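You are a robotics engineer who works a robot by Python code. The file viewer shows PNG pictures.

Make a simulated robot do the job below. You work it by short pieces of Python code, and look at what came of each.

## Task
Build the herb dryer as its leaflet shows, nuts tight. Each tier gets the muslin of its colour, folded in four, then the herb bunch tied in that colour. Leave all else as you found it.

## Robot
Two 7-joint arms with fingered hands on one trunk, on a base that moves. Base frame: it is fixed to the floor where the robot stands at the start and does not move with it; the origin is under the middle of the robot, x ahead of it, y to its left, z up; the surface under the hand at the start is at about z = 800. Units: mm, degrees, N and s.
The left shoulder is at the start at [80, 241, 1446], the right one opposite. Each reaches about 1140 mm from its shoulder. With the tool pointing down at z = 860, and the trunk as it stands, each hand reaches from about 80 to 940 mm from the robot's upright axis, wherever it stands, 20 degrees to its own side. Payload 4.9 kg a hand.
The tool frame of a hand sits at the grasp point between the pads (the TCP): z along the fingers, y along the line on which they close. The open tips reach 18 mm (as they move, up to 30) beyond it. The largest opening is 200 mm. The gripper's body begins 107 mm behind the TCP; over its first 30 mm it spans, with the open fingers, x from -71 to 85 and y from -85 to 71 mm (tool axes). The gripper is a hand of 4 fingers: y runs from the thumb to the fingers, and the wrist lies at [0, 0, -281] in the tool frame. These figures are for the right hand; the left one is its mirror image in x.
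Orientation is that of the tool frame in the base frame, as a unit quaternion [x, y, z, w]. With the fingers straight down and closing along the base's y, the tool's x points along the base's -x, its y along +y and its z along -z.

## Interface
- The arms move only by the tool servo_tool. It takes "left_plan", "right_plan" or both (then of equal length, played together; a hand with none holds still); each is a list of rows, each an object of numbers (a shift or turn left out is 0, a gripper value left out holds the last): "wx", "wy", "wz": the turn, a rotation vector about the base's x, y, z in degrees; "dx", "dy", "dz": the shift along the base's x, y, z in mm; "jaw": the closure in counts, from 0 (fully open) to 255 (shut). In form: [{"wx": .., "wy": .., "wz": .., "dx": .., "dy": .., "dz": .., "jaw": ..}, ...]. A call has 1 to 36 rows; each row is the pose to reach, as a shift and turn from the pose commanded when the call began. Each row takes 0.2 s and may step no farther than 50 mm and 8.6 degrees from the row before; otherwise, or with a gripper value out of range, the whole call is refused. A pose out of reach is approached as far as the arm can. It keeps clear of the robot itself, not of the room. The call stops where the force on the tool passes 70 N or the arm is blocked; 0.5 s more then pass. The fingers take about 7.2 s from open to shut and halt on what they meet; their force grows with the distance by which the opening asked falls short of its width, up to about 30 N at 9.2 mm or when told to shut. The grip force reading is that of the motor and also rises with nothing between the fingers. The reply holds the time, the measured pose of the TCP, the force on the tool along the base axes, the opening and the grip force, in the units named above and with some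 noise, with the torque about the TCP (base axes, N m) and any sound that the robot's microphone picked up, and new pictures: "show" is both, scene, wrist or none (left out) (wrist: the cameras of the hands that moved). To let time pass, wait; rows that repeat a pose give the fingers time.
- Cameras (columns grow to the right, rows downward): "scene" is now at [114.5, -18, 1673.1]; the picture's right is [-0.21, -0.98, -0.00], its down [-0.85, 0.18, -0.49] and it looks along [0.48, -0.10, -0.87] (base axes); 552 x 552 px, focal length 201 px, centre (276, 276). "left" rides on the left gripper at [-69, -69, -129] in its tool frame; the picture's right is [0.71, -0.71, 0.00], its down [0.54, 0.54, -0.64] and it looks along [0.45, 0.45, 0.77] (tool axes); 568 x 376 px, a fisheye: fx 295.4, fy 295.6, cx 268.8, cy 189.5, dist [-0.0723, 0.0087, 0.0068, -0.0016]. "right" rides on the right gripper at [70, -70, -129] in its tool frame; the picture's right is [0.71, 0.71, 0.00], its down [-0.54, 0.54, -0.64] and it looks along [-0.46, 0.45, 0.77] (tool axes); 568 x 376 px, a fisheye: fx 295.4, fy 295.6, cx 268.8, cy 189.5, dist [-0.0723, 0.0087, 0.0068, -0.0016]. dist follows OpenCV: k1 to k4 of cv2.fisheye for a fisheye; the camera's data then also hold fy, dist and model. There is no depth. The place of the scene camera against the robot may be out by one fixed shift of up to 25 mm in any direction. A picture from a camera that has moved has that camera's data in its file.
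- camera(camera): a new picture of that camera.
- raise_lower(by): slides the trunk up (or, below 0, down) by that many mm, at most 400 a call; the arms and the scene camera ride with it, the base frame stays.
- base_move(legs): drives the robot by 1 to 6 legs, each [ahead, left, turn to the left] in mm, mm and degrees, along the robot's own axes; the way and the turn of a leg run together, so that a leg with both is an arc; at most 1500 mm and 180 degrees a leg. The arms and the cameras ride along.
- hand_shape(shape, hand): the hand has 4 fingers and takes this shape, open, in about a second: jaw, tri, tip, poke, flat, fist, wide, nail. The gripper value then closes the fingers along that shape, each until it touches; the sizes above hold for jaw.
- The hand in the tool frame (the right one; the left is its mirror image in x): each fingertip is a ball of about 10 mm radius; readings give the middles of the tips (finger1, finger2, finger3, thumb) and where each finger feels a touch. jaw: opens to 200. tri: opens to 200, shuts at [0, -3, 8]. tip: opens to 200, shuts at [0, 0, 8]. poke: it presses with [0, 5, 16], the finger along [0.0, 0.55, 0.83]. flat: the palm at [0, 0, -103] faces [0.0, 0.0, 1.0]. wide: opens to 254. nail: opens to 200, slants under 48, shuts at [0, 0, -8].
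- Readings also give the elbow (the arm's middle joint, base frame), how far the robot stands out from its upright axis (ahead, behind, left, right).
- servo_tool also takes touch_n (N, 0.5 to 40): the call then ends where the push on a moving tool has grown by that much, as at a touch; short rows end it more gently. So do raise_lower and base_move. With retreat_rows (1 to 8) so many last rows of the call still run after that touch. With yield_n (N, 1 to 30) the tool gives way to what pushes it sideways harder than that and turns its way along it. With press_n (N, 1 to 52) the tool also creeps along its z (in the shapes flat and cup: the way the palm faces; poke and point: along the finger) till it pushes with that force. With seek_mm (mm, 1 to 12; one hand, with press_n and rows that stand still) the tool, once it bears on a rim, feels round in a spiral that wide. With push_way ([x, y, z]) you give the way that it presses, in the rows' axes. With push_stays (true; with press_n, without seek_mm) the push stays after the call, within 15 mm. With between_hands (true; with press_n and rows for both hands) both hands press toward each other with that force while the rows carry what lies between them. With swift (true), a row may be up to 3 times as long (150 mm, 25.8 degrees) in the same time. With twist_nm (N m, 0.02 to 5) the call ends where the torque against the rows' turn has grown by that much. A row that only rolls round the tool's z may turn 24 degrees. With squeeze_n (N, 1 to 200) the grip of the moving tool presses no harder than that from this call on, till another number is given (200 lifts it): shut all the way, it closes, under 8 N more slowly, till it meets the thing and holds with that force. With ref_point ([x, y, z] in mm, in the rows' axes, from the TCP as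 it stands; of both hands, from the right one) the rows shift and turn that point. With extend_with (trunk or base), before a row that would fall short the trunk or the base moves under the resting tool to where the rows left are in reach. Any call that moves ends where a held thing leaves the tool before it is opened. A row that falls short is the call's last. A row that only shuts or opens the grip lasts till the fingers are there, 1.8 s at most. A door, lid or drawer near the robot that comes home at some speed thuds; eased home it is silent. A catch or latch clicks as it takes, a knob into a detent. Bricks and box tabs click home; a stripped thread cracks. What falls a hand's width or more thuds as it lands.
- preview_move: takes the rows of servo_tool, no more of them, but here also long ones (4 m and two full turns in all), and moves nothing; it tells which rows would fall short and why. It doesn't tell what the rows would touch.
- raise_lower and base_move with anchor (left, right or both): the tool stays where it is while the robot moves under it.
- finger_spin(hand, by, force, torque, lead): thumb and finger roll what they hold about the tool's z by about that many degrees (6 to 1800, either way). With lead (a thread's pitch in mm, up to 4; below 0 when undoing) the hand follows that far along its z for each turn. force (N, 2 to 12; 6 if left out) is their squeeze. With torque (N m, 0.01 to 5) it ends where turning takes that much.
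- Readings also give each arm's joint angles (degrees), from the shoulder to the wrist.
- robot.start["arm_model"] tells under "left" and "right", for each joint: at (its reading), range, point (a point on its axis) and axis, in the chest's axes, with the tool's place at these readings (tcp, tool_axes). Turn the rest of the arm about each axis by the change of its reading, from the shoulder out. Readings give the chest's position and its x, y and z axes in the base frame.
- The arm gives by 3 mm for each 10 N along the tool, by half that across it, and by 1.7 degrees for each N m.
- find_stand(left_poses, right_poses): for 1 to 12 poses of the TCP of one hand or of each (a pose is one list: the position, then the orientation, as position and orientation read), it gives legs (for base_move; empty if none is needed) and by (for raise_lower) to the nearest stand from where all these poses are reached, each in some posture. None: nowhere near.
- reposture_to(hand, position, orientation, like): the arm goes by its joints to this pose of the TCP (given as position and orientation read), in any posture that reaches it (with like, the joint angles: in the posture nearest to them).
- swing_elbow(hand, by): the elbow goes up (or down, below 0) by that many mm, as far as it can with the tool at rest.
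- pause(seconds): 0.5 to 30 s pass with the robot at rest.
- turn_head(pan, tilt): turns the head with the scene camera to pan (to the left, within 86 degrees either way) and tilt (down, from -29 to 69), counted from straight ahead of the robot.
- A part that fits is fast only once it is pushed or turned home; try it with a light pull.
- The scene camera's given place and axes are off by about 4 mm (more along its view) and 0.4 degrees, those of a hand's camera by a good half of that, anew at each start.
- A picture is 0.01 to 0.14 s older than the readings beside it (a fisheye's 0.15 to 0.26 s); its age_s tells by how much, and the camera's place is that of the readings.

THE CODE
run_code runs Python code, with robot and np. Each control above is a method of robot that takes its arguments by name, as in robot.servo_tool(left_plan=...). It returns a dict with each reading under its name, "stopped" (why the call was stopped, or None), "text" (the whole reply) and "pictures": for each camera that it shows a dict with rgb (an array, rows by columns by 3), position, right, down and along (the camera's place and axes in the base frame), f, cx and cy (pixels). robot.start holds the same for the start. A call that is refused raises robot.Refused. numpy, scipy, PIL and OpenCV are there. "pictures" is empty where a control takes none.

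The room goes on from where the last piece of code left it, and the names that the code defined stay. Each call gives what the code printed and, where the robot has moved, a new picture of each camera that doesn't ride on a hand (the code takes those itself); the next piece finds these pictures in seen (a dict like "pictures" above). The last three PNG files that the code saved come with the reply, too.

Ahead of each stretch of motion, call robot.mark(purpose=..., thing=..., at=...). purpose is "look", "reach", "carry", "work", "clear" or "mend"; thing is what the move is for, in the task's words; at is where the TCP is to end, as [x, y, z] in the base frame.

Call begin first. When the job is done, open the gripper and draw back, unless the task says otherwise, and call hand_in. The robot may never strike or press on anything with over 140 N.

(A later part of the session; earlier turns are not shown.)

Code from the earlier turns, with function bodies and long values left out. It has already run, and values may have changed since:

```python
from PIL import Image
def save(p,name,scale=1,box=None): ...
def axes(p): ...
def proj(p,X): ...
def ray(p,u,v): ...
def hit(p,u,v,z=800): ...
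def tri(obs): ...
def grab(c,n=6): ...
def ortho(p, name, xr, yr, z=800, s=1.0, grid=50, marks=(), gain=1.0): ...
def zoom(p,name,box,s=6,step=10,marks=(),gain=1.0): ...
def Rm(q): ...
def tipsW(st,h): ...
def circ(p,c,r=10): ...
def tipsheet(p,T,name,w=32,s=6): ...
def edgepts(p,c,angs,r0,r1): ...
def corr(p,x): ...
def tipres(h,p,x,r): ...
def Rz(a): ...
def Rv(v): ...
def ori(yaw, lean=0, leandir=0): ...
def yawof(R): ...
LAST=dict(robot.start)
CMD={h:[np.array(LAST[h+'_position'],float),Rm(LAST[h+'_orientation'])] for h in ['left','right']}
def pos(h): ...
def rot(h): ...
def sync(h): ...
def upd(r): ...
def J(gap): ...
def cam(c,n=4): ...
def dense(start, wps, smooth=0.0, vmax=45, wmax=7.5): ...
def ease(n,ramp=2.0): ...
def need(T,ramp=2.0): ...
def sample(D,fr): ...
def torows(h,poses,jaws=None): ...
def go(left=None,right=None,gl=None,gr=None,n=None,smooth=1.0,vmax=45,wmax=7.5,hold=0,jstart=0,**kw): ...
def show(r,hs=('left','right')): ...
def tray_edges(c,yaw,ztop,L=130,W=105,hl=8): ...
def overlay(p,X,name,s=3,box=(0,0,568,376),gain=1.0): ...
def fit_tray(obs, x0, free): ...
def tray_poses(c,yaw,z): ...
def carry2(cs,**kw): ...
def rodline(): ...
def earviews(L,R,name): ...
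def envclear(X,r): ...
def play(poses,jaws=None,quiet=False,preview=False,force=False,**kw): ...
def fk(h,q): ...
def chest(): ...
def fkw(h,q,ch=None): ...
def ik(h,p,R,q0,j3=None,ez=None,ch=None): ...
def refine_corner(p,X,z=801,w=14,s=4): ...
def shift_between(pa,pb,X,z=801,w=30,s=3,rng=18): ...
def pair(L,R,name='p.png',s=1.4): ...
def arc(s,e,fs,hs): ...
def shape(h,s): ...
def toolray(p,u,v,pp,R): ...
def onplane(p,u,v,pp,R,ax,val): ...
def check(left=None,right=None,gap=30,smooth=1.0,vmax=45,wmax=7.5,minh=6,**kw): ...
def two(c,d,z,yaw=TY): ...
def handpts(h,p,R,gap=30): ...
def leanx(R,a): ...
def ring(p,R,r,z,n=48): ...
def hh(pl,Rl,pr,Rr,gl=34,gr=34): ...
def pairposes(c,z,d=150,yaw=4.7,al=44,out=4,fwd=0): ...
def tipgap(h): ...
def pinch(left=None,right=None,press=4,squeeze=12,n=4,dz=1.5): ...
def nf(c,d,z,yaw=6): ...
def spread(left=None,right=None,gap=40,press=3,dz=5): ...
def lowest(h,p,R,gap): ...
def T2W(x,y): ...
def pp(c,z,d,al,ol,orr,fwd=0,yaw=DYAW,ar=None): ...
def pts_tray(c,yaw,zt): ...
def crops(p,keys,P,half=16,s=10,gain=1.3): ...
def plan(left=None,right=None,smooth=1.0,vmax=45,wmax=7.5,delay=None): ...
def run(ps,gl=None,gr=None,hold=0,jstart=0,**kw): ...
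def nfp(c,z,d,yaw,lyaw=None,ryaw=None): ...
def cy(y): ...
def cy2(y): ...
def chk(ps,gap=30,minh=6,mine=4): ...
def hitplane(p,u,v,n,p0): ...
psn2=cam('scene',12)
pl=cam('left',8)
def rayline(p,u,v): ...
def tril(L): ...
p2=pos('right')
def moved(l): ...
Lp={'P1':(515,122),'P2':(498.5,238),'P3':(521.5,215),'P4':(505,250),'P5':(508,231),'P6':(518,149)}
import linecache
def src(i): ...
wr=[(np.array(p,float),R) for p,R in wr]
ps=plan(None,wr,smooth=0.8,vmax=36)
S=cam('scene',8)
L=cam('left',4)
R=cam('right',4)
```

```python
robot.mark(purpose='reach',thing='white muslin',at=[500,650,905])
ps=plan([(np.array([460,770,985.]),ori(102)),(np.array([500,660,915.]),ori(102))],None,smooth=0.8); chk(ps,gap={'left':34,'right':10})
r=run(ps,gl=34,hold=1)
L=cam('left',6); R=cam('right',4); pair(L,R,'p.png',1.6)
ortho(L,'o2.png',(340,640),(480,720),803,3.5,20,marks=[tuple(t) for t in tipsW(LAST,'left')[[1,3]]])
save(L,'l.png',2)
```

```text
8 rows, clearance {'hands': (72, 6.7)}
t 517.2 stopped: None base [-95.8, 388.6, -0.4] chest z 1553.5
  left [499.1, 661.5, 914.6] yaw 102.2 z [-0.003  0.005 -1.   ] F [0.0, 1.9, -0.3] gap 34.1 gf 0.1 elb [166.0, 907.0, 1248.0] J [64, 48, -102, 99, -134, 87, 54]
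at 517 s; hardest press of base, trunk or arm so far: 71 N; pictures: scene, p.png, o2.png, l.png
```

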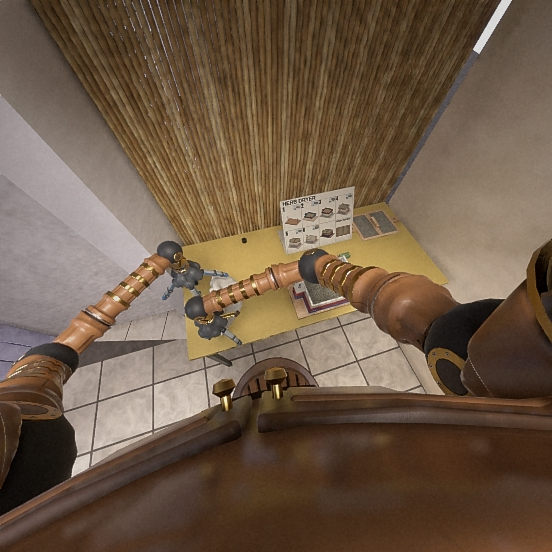

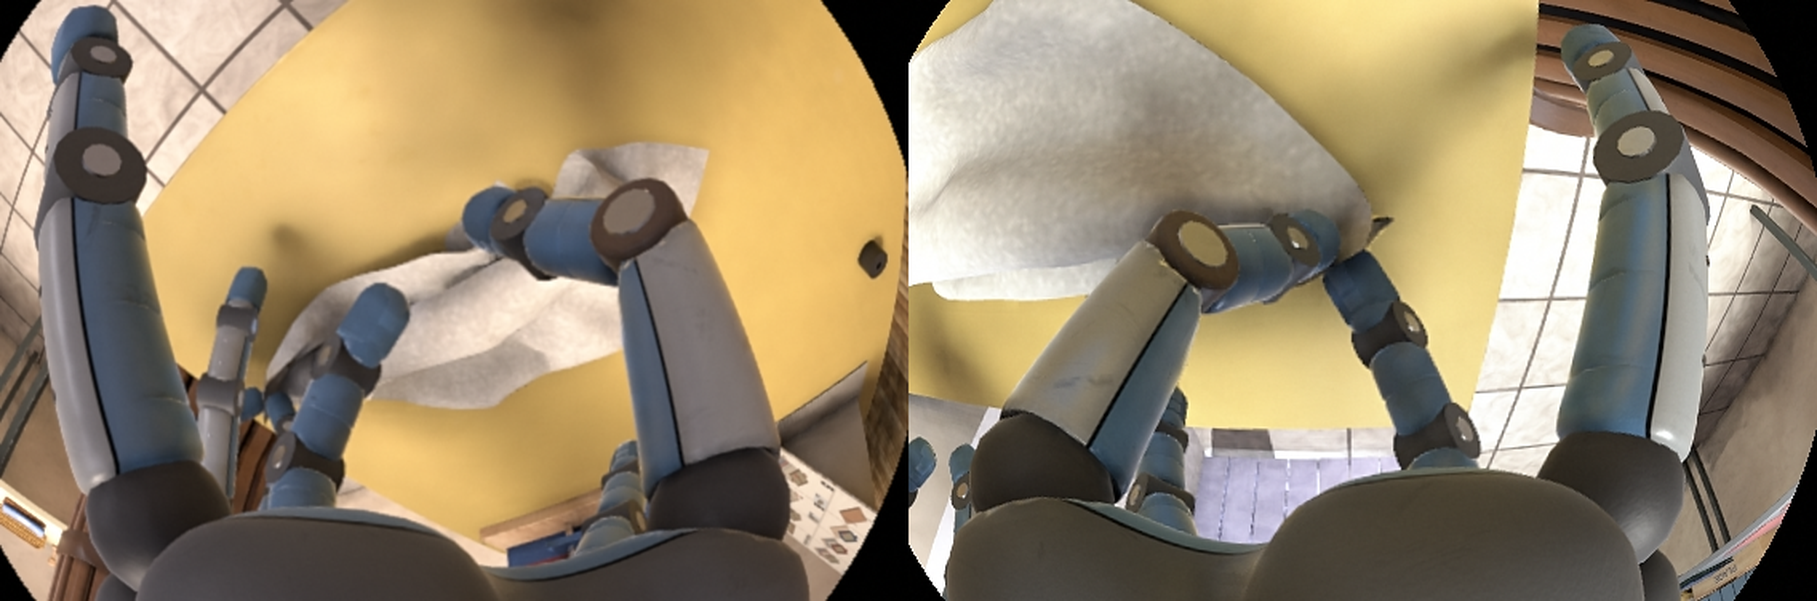

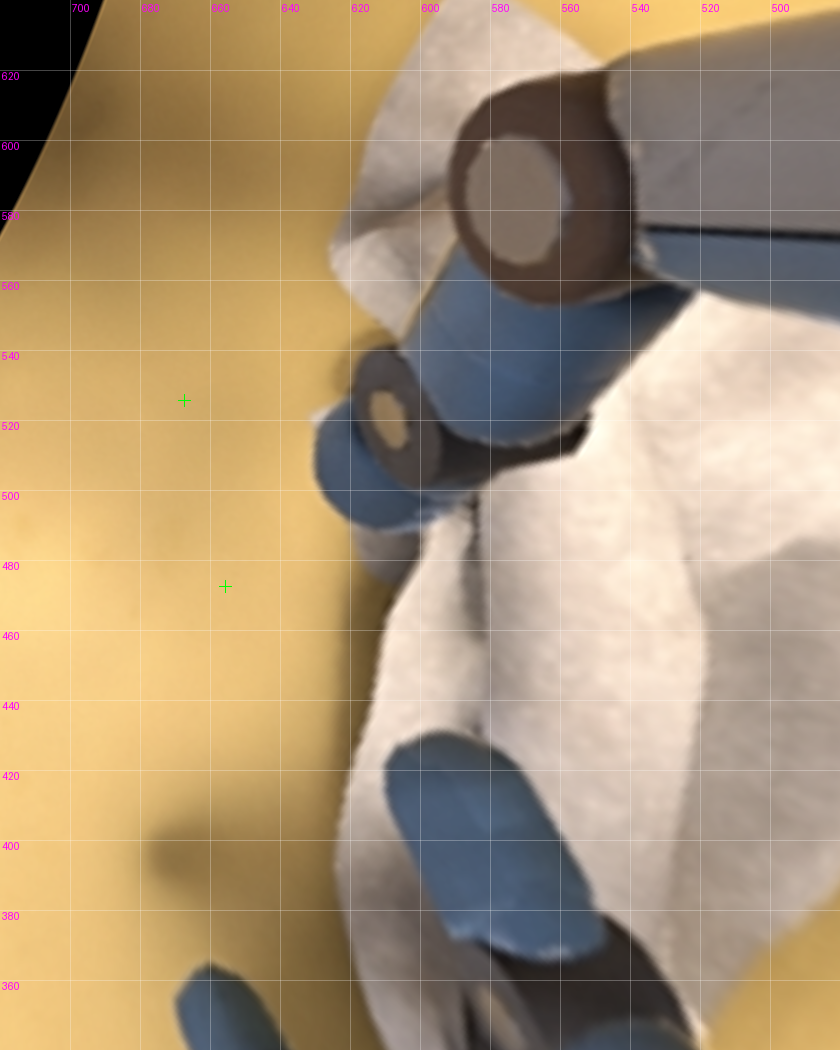

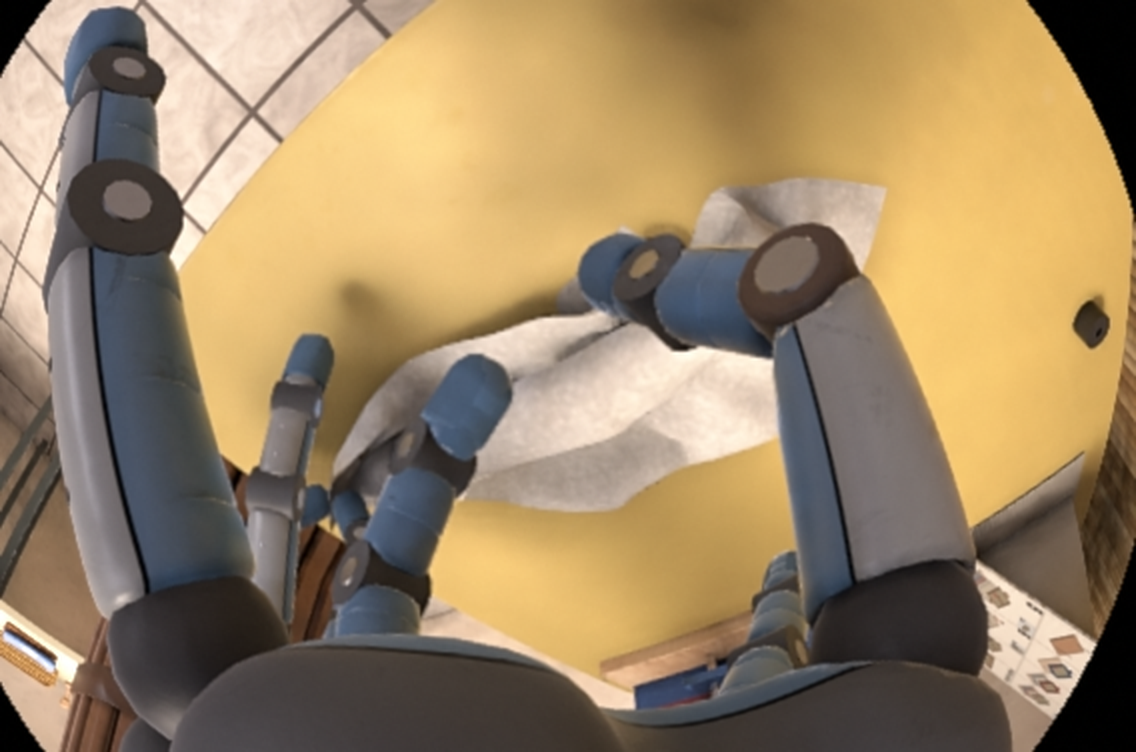

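```python
robot.mark(purpose='reach',thing='white muslin',at=[497,612,868])
ps=plan([(np.array([497,612,872.]),ori(100))],None,smooth=0.8,vmax=30); chk(ps,gap={'left':34,'right':10})
r=run(ps,hold=1)
L2=cam('left',8)
ortho(L2,'o2.png',(400,640),(540,700),806,4.5,20,marks=[tuple(t) for t in tipsW(LAST,'left')[[1,3]]])
zoom(L2,'z1.png',(180,30,460,230),4.5,20)
```

```text
4 rows, clearance {'hands': (57, 4.0)}
t 518.4 stopped: None base [-95.8, 388.6, -0.4] chest z 1553.5
  left [495.9, 615.0, 872.1] yaw 100.2 z [-0.003  0.003 -1.   ] F [0.2, 1.4, -0.6] gap 34.1 gf 0.2 elb [181.0, 876.0, 1231.0] J [59, 45, -104, 94, -136, 84, 54]
at 518 s; hardest press of base, trunk or arm so far: 71 N; pictures: scene, o2.png, z1.png
```

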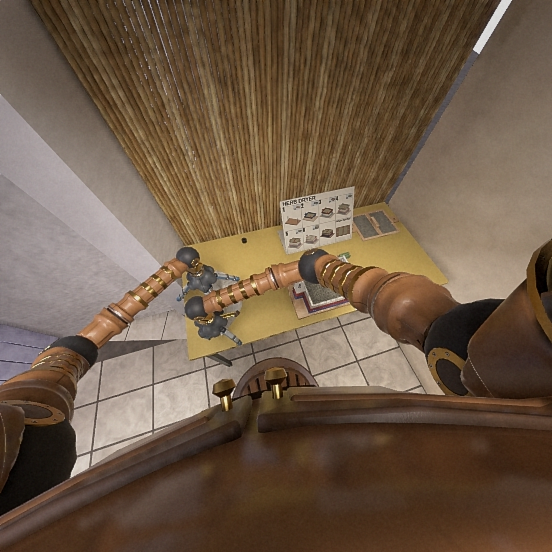

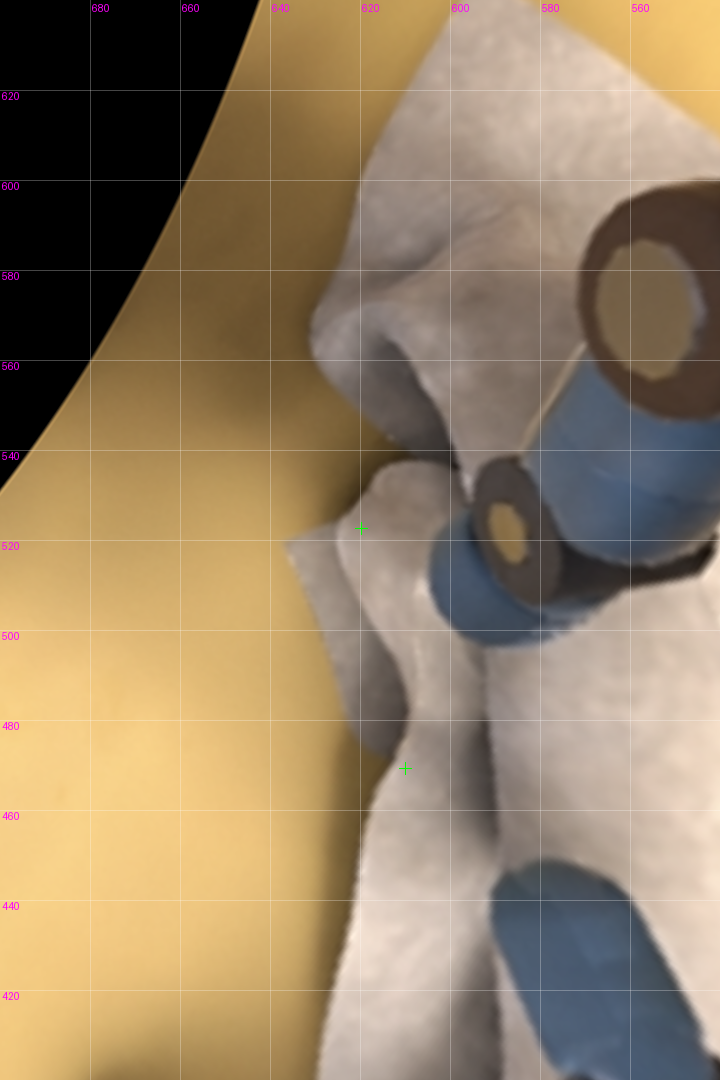

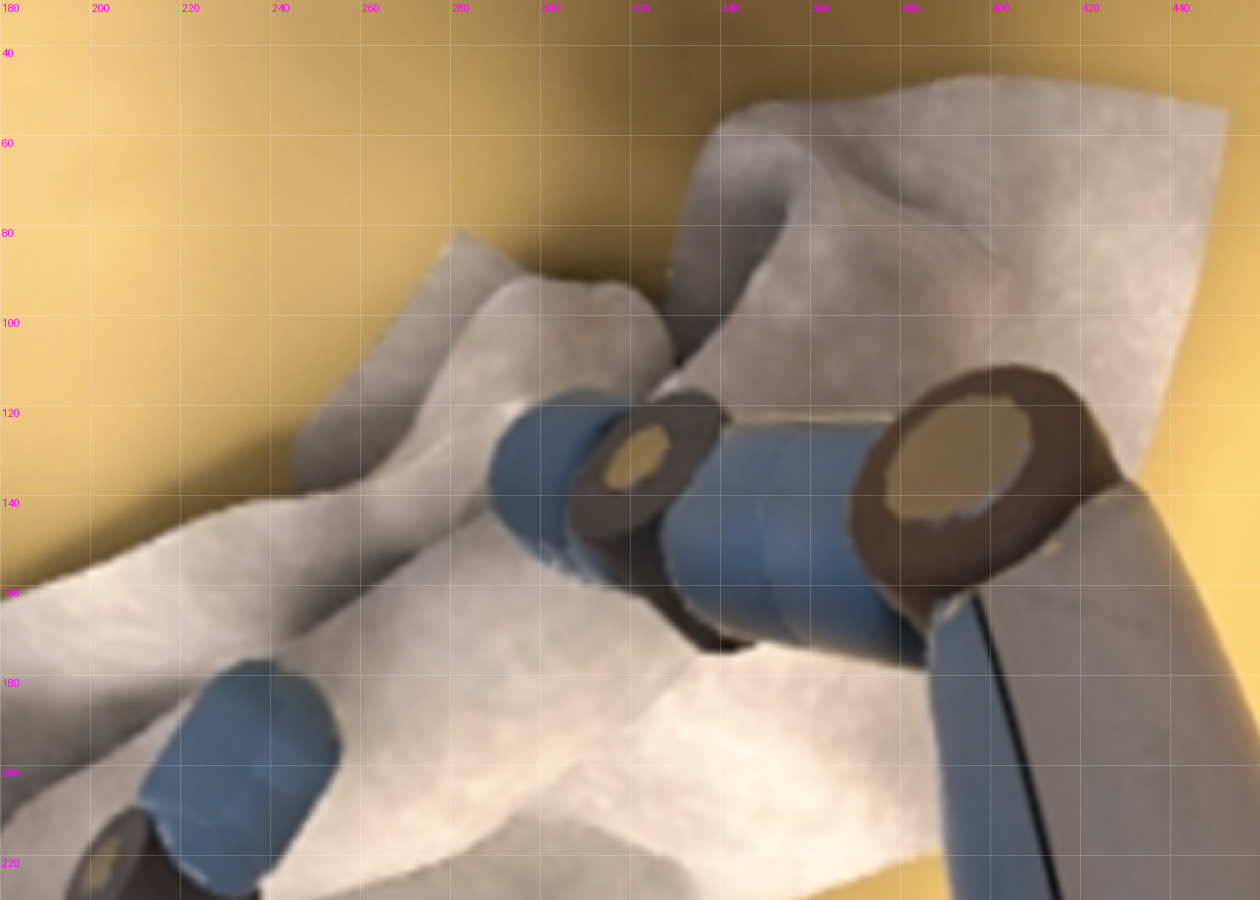

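```python
print(tri([(L,311,114.3),(L2,282,81.5)]))
print(tri([(L,279,149),(L2,245,133)]))
print(tri([(L,442.5,93.5),(L2,453,54)]))
print(tri([(L,355,97),(L2,338,59)]))
print(L2['position'],L['position'])
for u,v in [(282,81.5),(262,105),(246,128),(248,139),(297,91),(280,105),(272,124),(260,137)]:
    print((u,v),hit(L2,u,v,803).round(1),hit(L2,u,v,818).round(1))
zoom(L,'z1.png',(220,80,380,200),7,20,gain=1.2)
zoom(L2,'z2.png',(225,60,345,160),9,10,gain=1.5)
R=cam('right',8); zoom(R,'z3.png',(0,100,200,240),6,20)
```

```text
(array([524.6200204 , 646.58568607, 838.30676169]), array([0.3, 0.3]))
(array([485.87692276, 630.04019992, 834.01692518]), array([0.8, 0.8]))
(array([640.3501524 , 600.90260092, 821.35439575]), array([1.2, 1.2]))
(array([560.46190665, 638.54591776, 829.82862217]), array([1.4, 1.4]))
[549.4906566  695.193294   997.43926022] [ 549.68994326  743.22474948 1040.23688805]
(282, 81.5) [518.7 635.7 803. ] [521.1 640.3 818. ]
(262, 105) [496.9 628.6 803. ] [500.9 633.8 818. ]
(246, 128) [476.2 620.1 803. ] [481.8 625.9 818. ]
(248, 139) [471.6 611.6 803. ] [477.6 618.  818. ]
(297, 91) [523.4 623.9 803. ] [525.5 629.4 818. ]
(280, 105) [507.4 621.3 803. ] [510.7 627.  818. ]
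(272, 124) [493.9 611.8 803. ] [498.2 618.2 818. ]
(260, 137) [480.1 607.7 803. ] [485.5 614.5 818. ]
at 518 s; hardest press of base, trunk or arm so far: 71 N; pictures: z1.png, z2.png, z3.png
```

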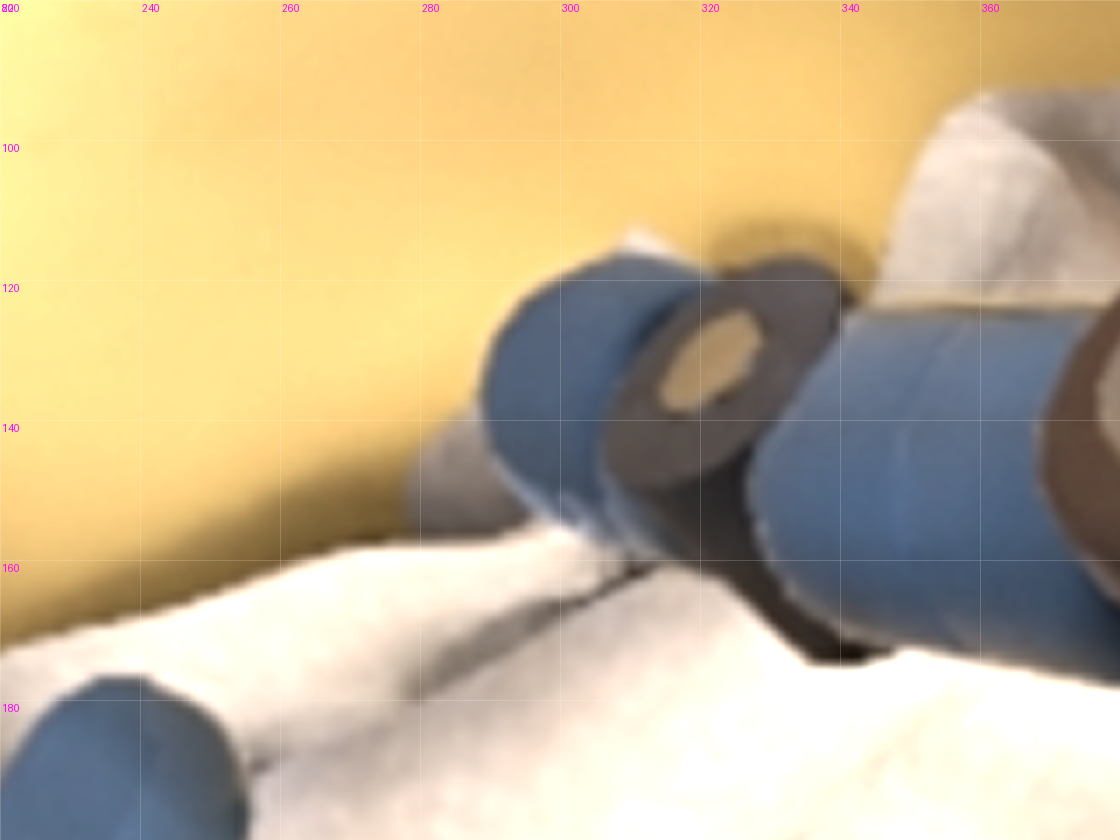

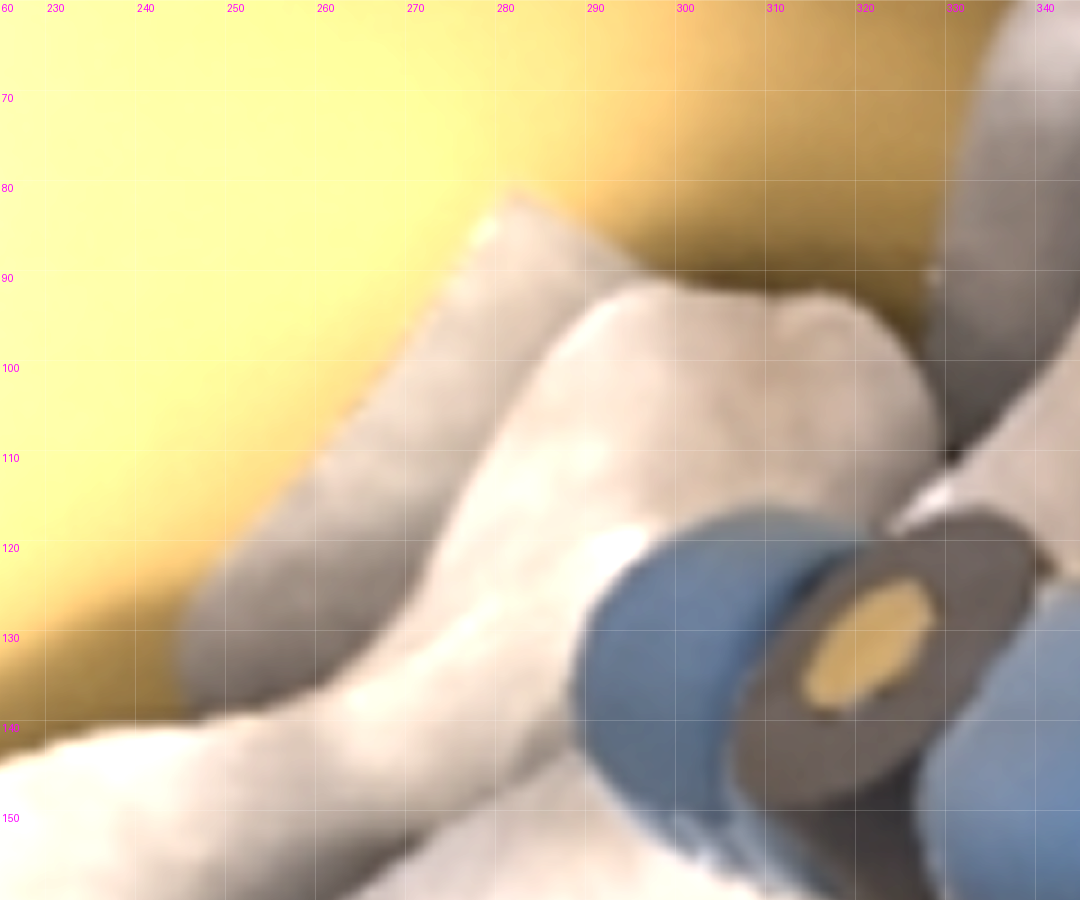

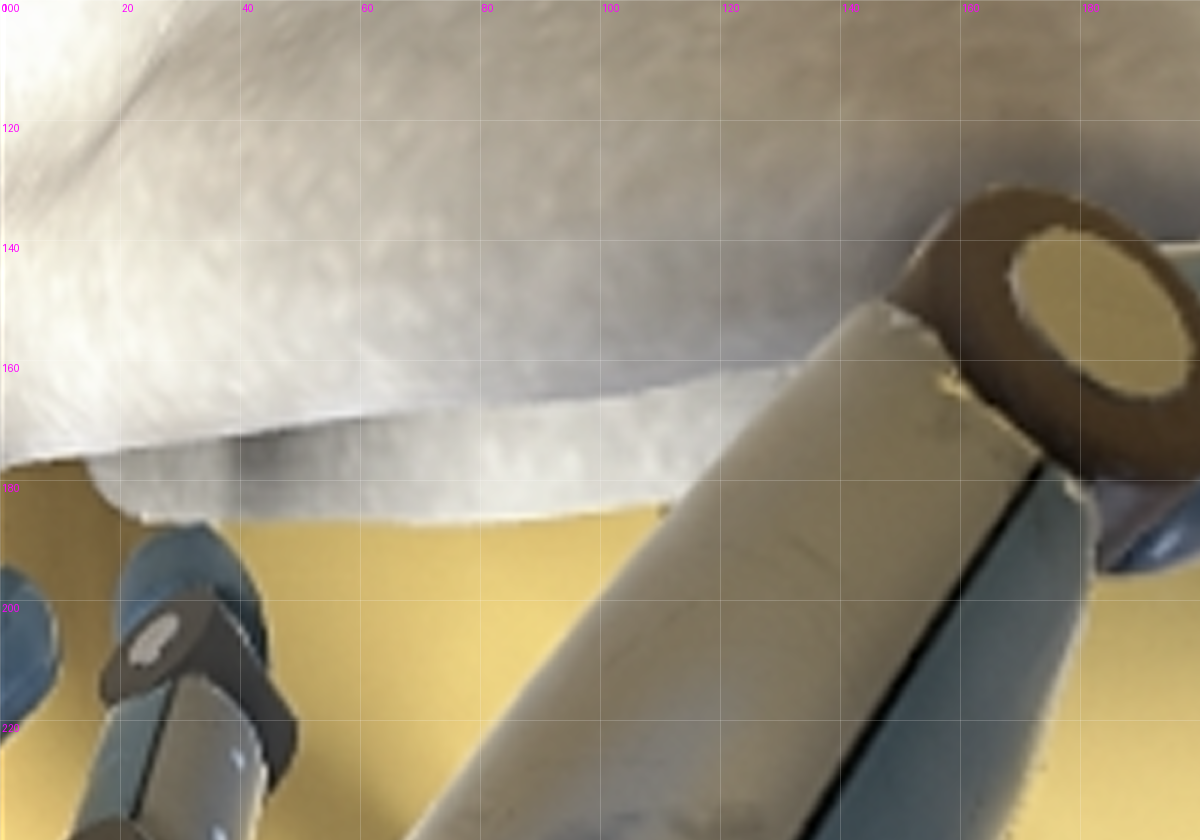

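```python
for u,v in [(14,176),(17,182),(24,186.5),(45,186.5),(70,187),(110,184)]:
    print((u,v),[hit(R,u,v,z).round().tolist() for z in (803,820,835,850)])
print([hit(L2,453,54,z).round() for z in (803,815)])
ims=[]
for z in (805,820,835):
    ortho(L2,'oa.png',(400,600),(570,680),z,2.6,20,gain=1.3); a=np.array(Image.open('oa.png'))
    ortho(R,'oa.png',(400,600),(570,680),z,2.6,20); b=np.array(Image.open('oa.png'))
    ortho(S,'oa.png',(400,600),(570,680),z,2.6,20); c=np.array(Image.open('oa.png'))
    ims.append(np.hstack([a,b,c]))
Image.fromarray(np.hstack([np.vstack(ims[:2]),np.vstack([ims[2],ims[2]*0])])).save('o1.png')
save(R,'r.png',2)
```

```text
(14, 176) [[563.0, 632.0, 803.0], [537.0, 619.0, 820.0], [514.0, 607.0, 835.0], [492.0, 595.0, 850.0]]
(17, 182) [[562.0, 641.0, 803.0], [536.0, 626.0, 820.0], [514.0, 614.0, 835.0], [491.0, 601.0, 850.0]]
(24, 186.5) [[552.0, 646.0, 803.0], [527.0, 632.0, 820.0], [506.0, 619.0, 835.0], [484.0, 606.0, 850.0]]
(45, 186.5) [[514.0, 645.0, 803.0], [493.0, 630.0, 820.0], [474.0, 617.0, 835.0], [456.0, 605.0, 850.0]]
(70, 187) [[476.0, 644.0, 803.0], [459.0, 630.0, 820.0], [444.0, 617.0, 835.0], [428.0, 604.0, 850.0]]
(110, 184) [[426.0, 639.0, 803.0], [414.0, 625.0, 820.0], [403.0, 612.0, 835.0], [392.0, 600.0, 850.0]]
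[array([649., 592., 803.]), array([642., 598., 815.])]
at 518 s; hardest press of base, trunk or arm so far: 71 N; pictures: oa.png, o1.png, r.png
```

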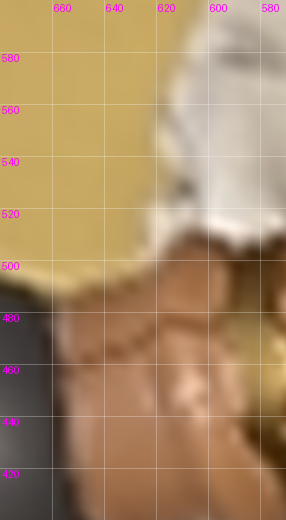

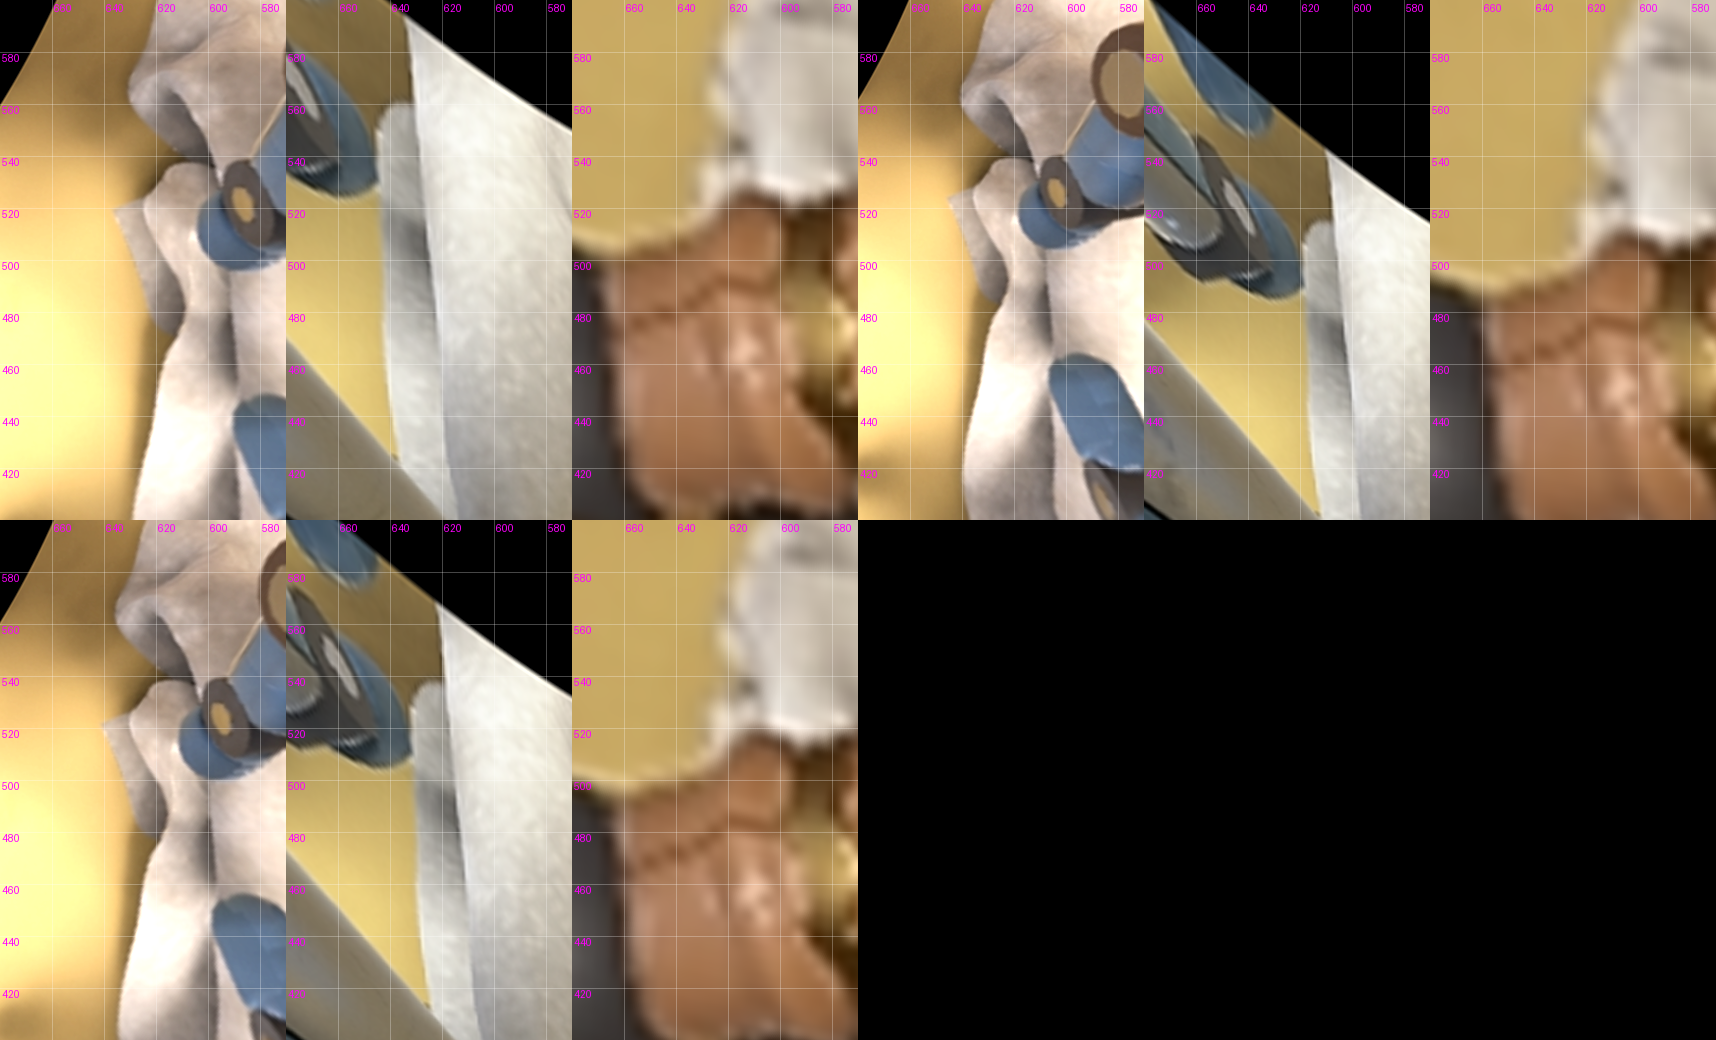

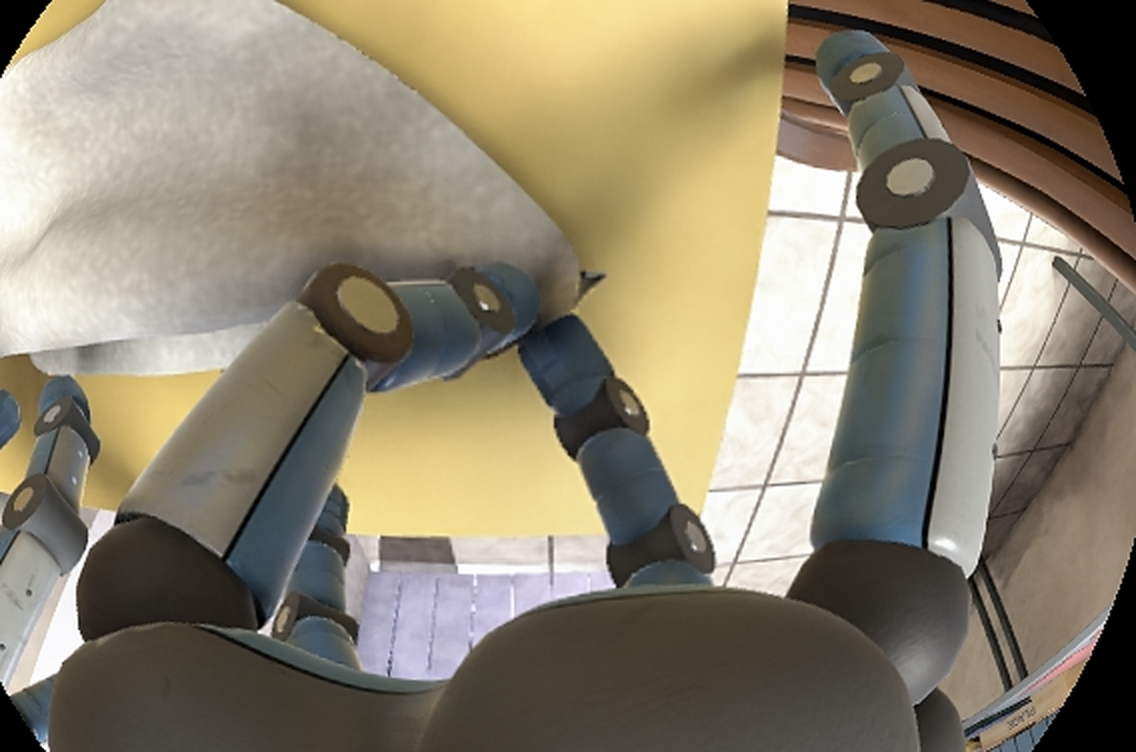

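```python
robot.mark(purpose='work',thing='white muslin',at=[529,705,821])
off=27*np.array([np.cos(np.radians(30)),np.sin(np.radians(30)),0])
wl=[(np.array([503,652,850.])+off,ori(116)),(np.array([506,649,825.5])+off,ori(120)),(np.array([509,625,824.])+off,ori(120))]
ps=plan(wl,None,smooth=0.35,vmax=16); chk(ps,gap={'left':34,'right':10})
r=run(ps,hold=1); print(tipsW(LAST,'left').round(1))
L=cam('left',6)
ortho(L,'o2.png',(430,620),(560,720),803,5,20,marks=[tuple(t) for t in tipsW(LAST,'left')[[1,3]]],gain=1.2)
zoom(L,'z1.png',(160,40,400,230),5,20,gain=1.2)
```

```text
9 rows, clearance {'hands': (57, 0.0), 'Ltable': (6, 9.0)}
t 520.6 stopped: None base [-95.8, 388.6, -0.4] chest z 1552.5
  left [531.8, 640.3, 823.7] yaw 120.3 z [-0.004  0.005 -1.   ] F [-1.9, 1.9, -1.2] gap 34.1 gf 0.0 elb [185.0, 845.0, 1211.0] J [55, 41, -97, 82, -139, 80, 65]
[[459.9 763.5 835.6]
 [508.4 626.4 815. ]
 [605.2 514.3 835.7]
 [555.2 653.9 815.6]]
at 521 s; hardest press of base, trunk or arm so far: 71 N; pictures: scene, o2.png, z1.png
```

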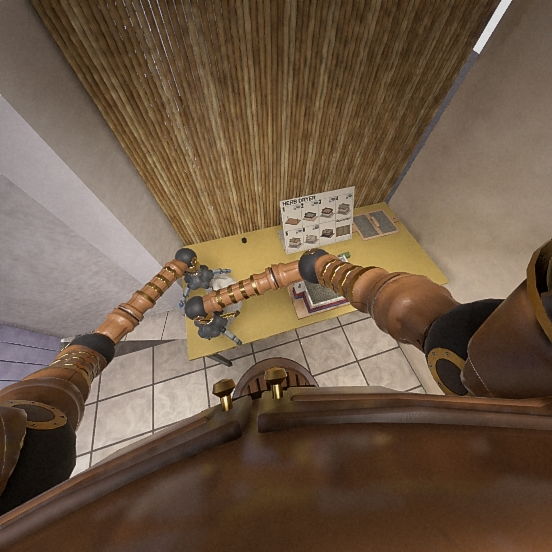

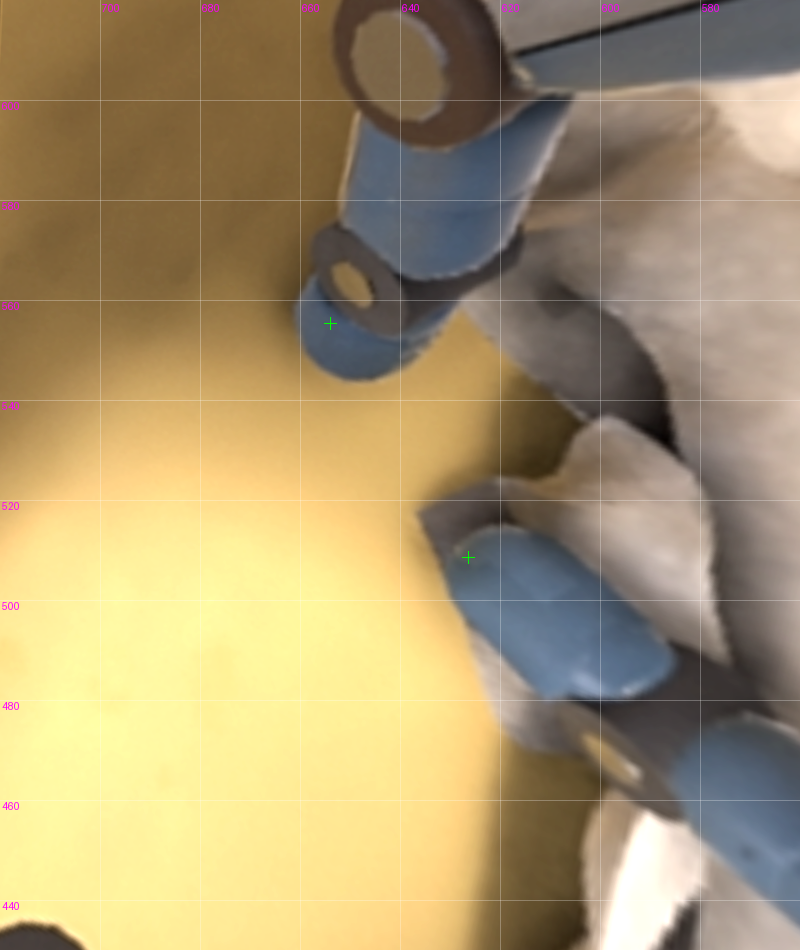

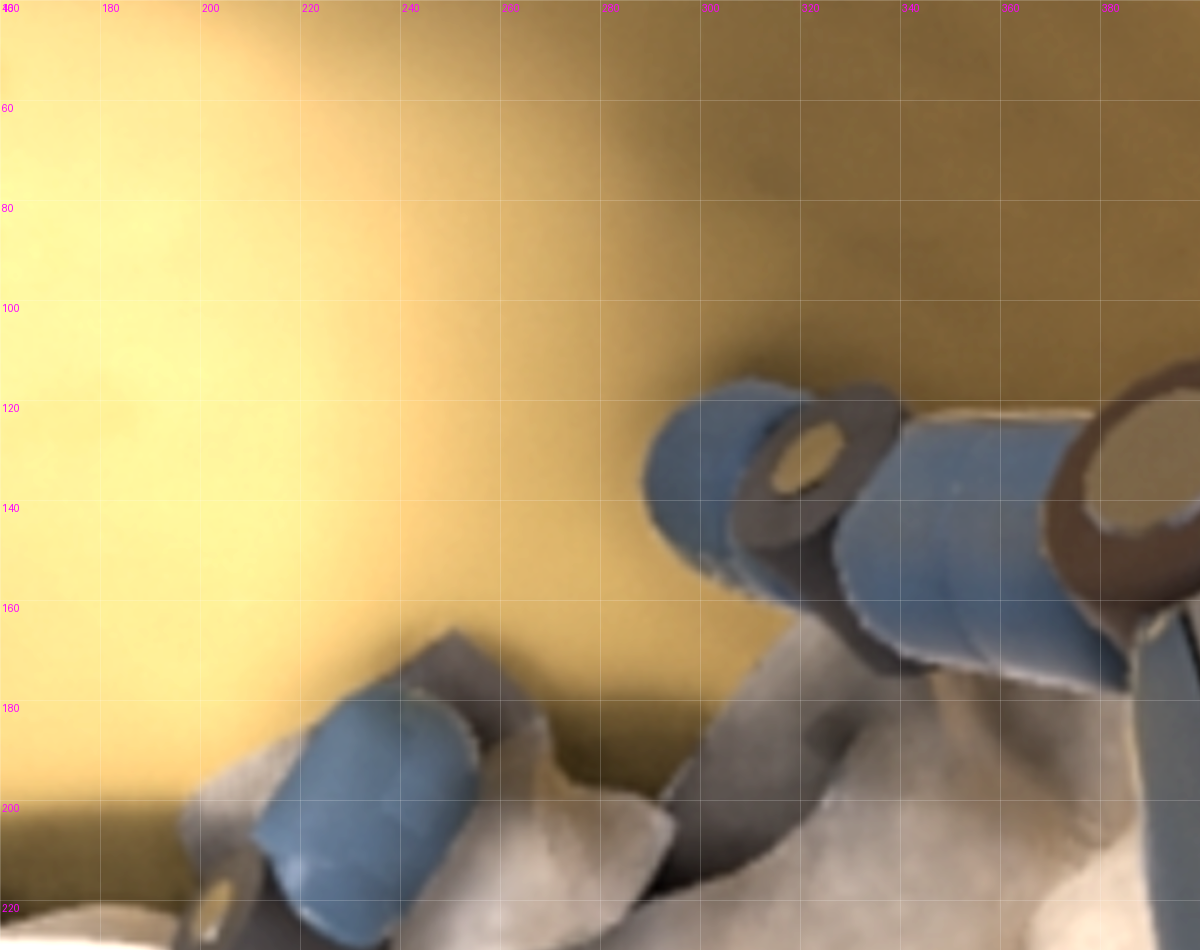

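```python
r=go(left=[(CMD['left'][0]-[0,0,2.5],None)],n=4,press_n=4,quiet=True); print(pos('left'),LAST['left_ft_force'])
r=go(left=[(CMD['left'][0]+[-4,64,0],None)],n=9,hold=1,press_n=4)
L=cam('left',6)
ortho(L,'o2.png',(410,620),(580,760),803,5,20,marks=[tuple(t) for t in tipsW(LAST,'left')[[1,3]]],gain=1.2)
save(L,'l.png',2)
```

```text
[532.2 640.9 819.5] [-1.1, 0.0, 6.2]
t 523.7 stopped: None base [-95.8, 388.6, -0.4] chest z 1552.5
  left [527.6, 704.3, 819.8] yaw 120.3 z [-0.004  0.    -1.   ] F [-1.4, 1.1, 3.0] gap 34.3 gf 0.1 elb [165.0, 873.0, 1219.0] J [61, 42, -98, 82, -137, 78, 60]
   > left_touch: [-, -, -, [5.2, -28.4, 18.2]]
at 524 s; hardest press of base, trunk or arm so far: 71 N; pictures: scene, o2.png, l.png
```

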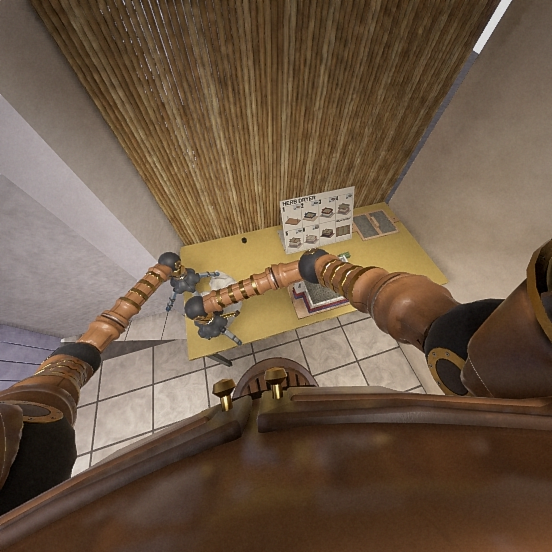

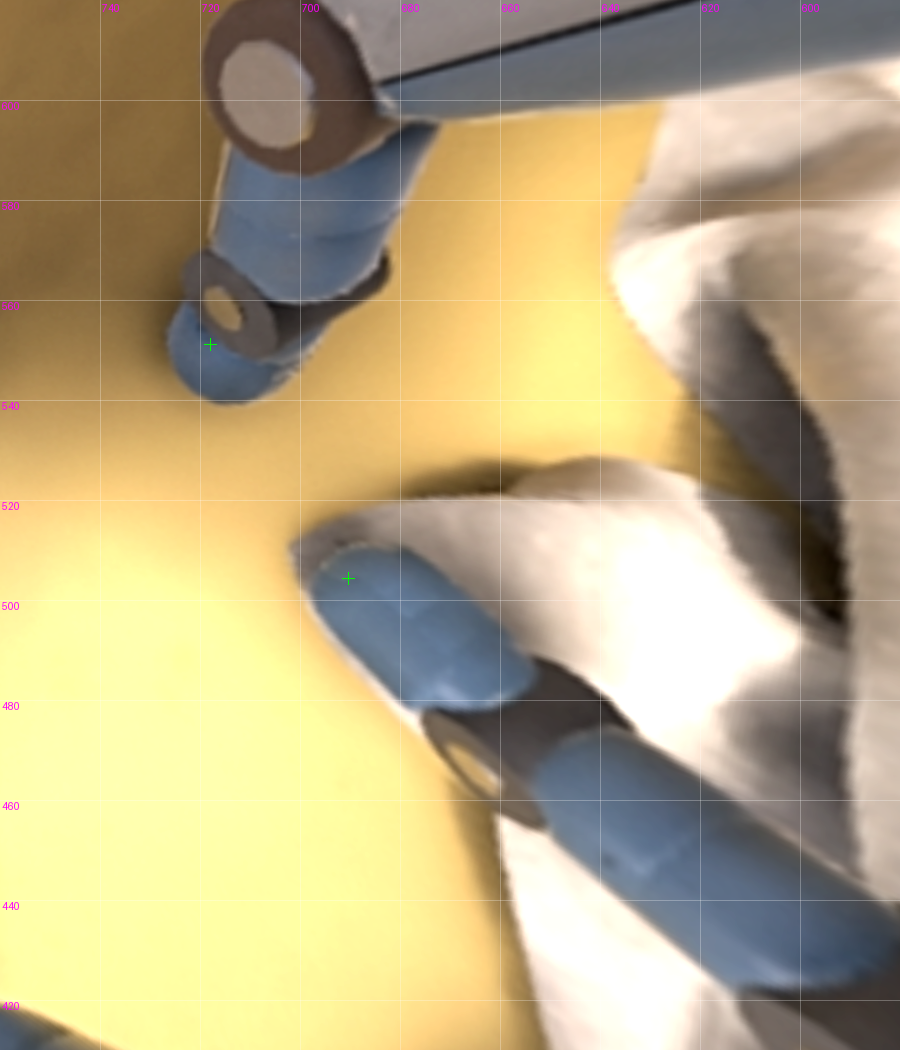

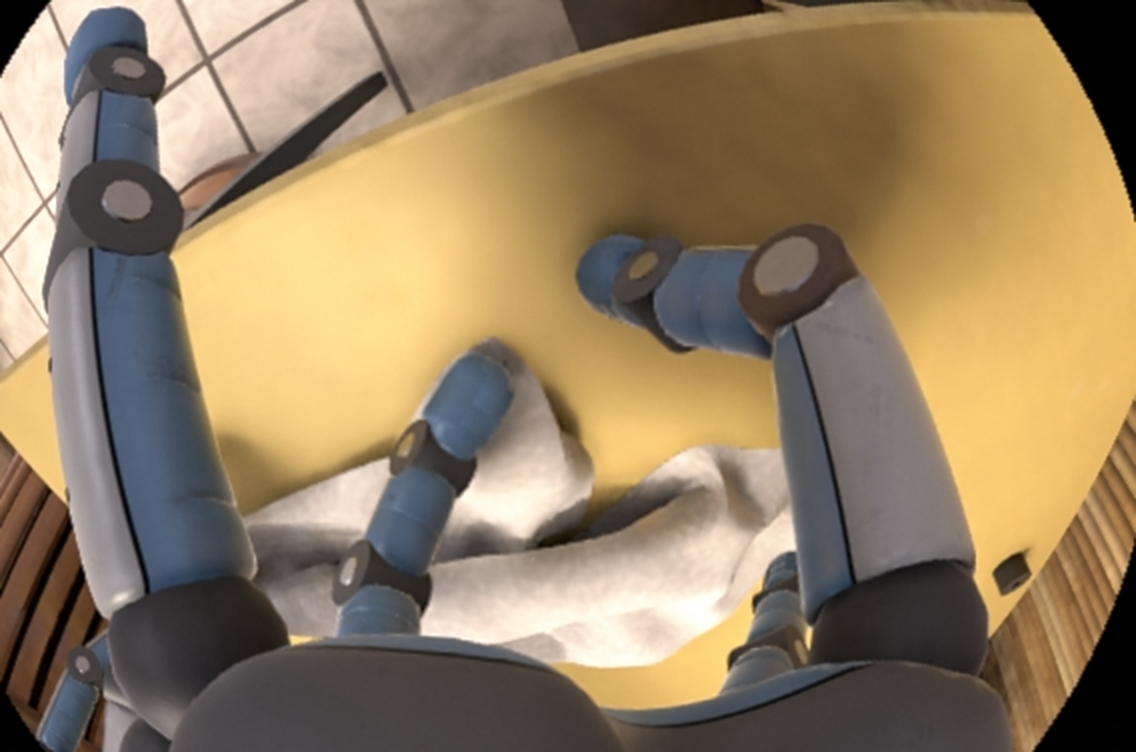

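```python
robot.mark(purpose='reach',thing='white muslin',at=[486,666,856])
sync('left')
ps=plan([(CMD['left'][0]+[0,0,24],None),(np.array([486,664,860.]),ori(122))],None,smooth=0.5,vmax=22); chk(ps,gap={'left':34,'right':10})
r=run(ps,hold=1)
L=cam('left',8)
ortho(L,'o2.png',(400,560),(590,730),803,6,20,marks=[tuple(t) for t in tipsW(LAST,'left')[[1,3]]],gain=1.2)
zoom(L,'z1.png',(140,30,380,220),5,20,gain=1.2)
```

```text
6 rows, clearance {'hands': (55, 6.0), 'Ltable': (1, 0.0)}
t 525.5 stopped: None base [-95.8, 388.6, -0.4] chest z 1552.5
  left [486.4, 664.6, 858.4] yaw 121.5 z [ 0.002  0.003 -1.   ] F [-1.6, 2.6, -0.4] gap 34.9 gf 0.2 elb [137.0, 882.0, 1211.0] J [67, 42, -103, 94, -140, 85, 68]
at 526 s; hardest press of base, trunk or arm so far: 71 N; pictures: scene, o2.png, z1.png
```

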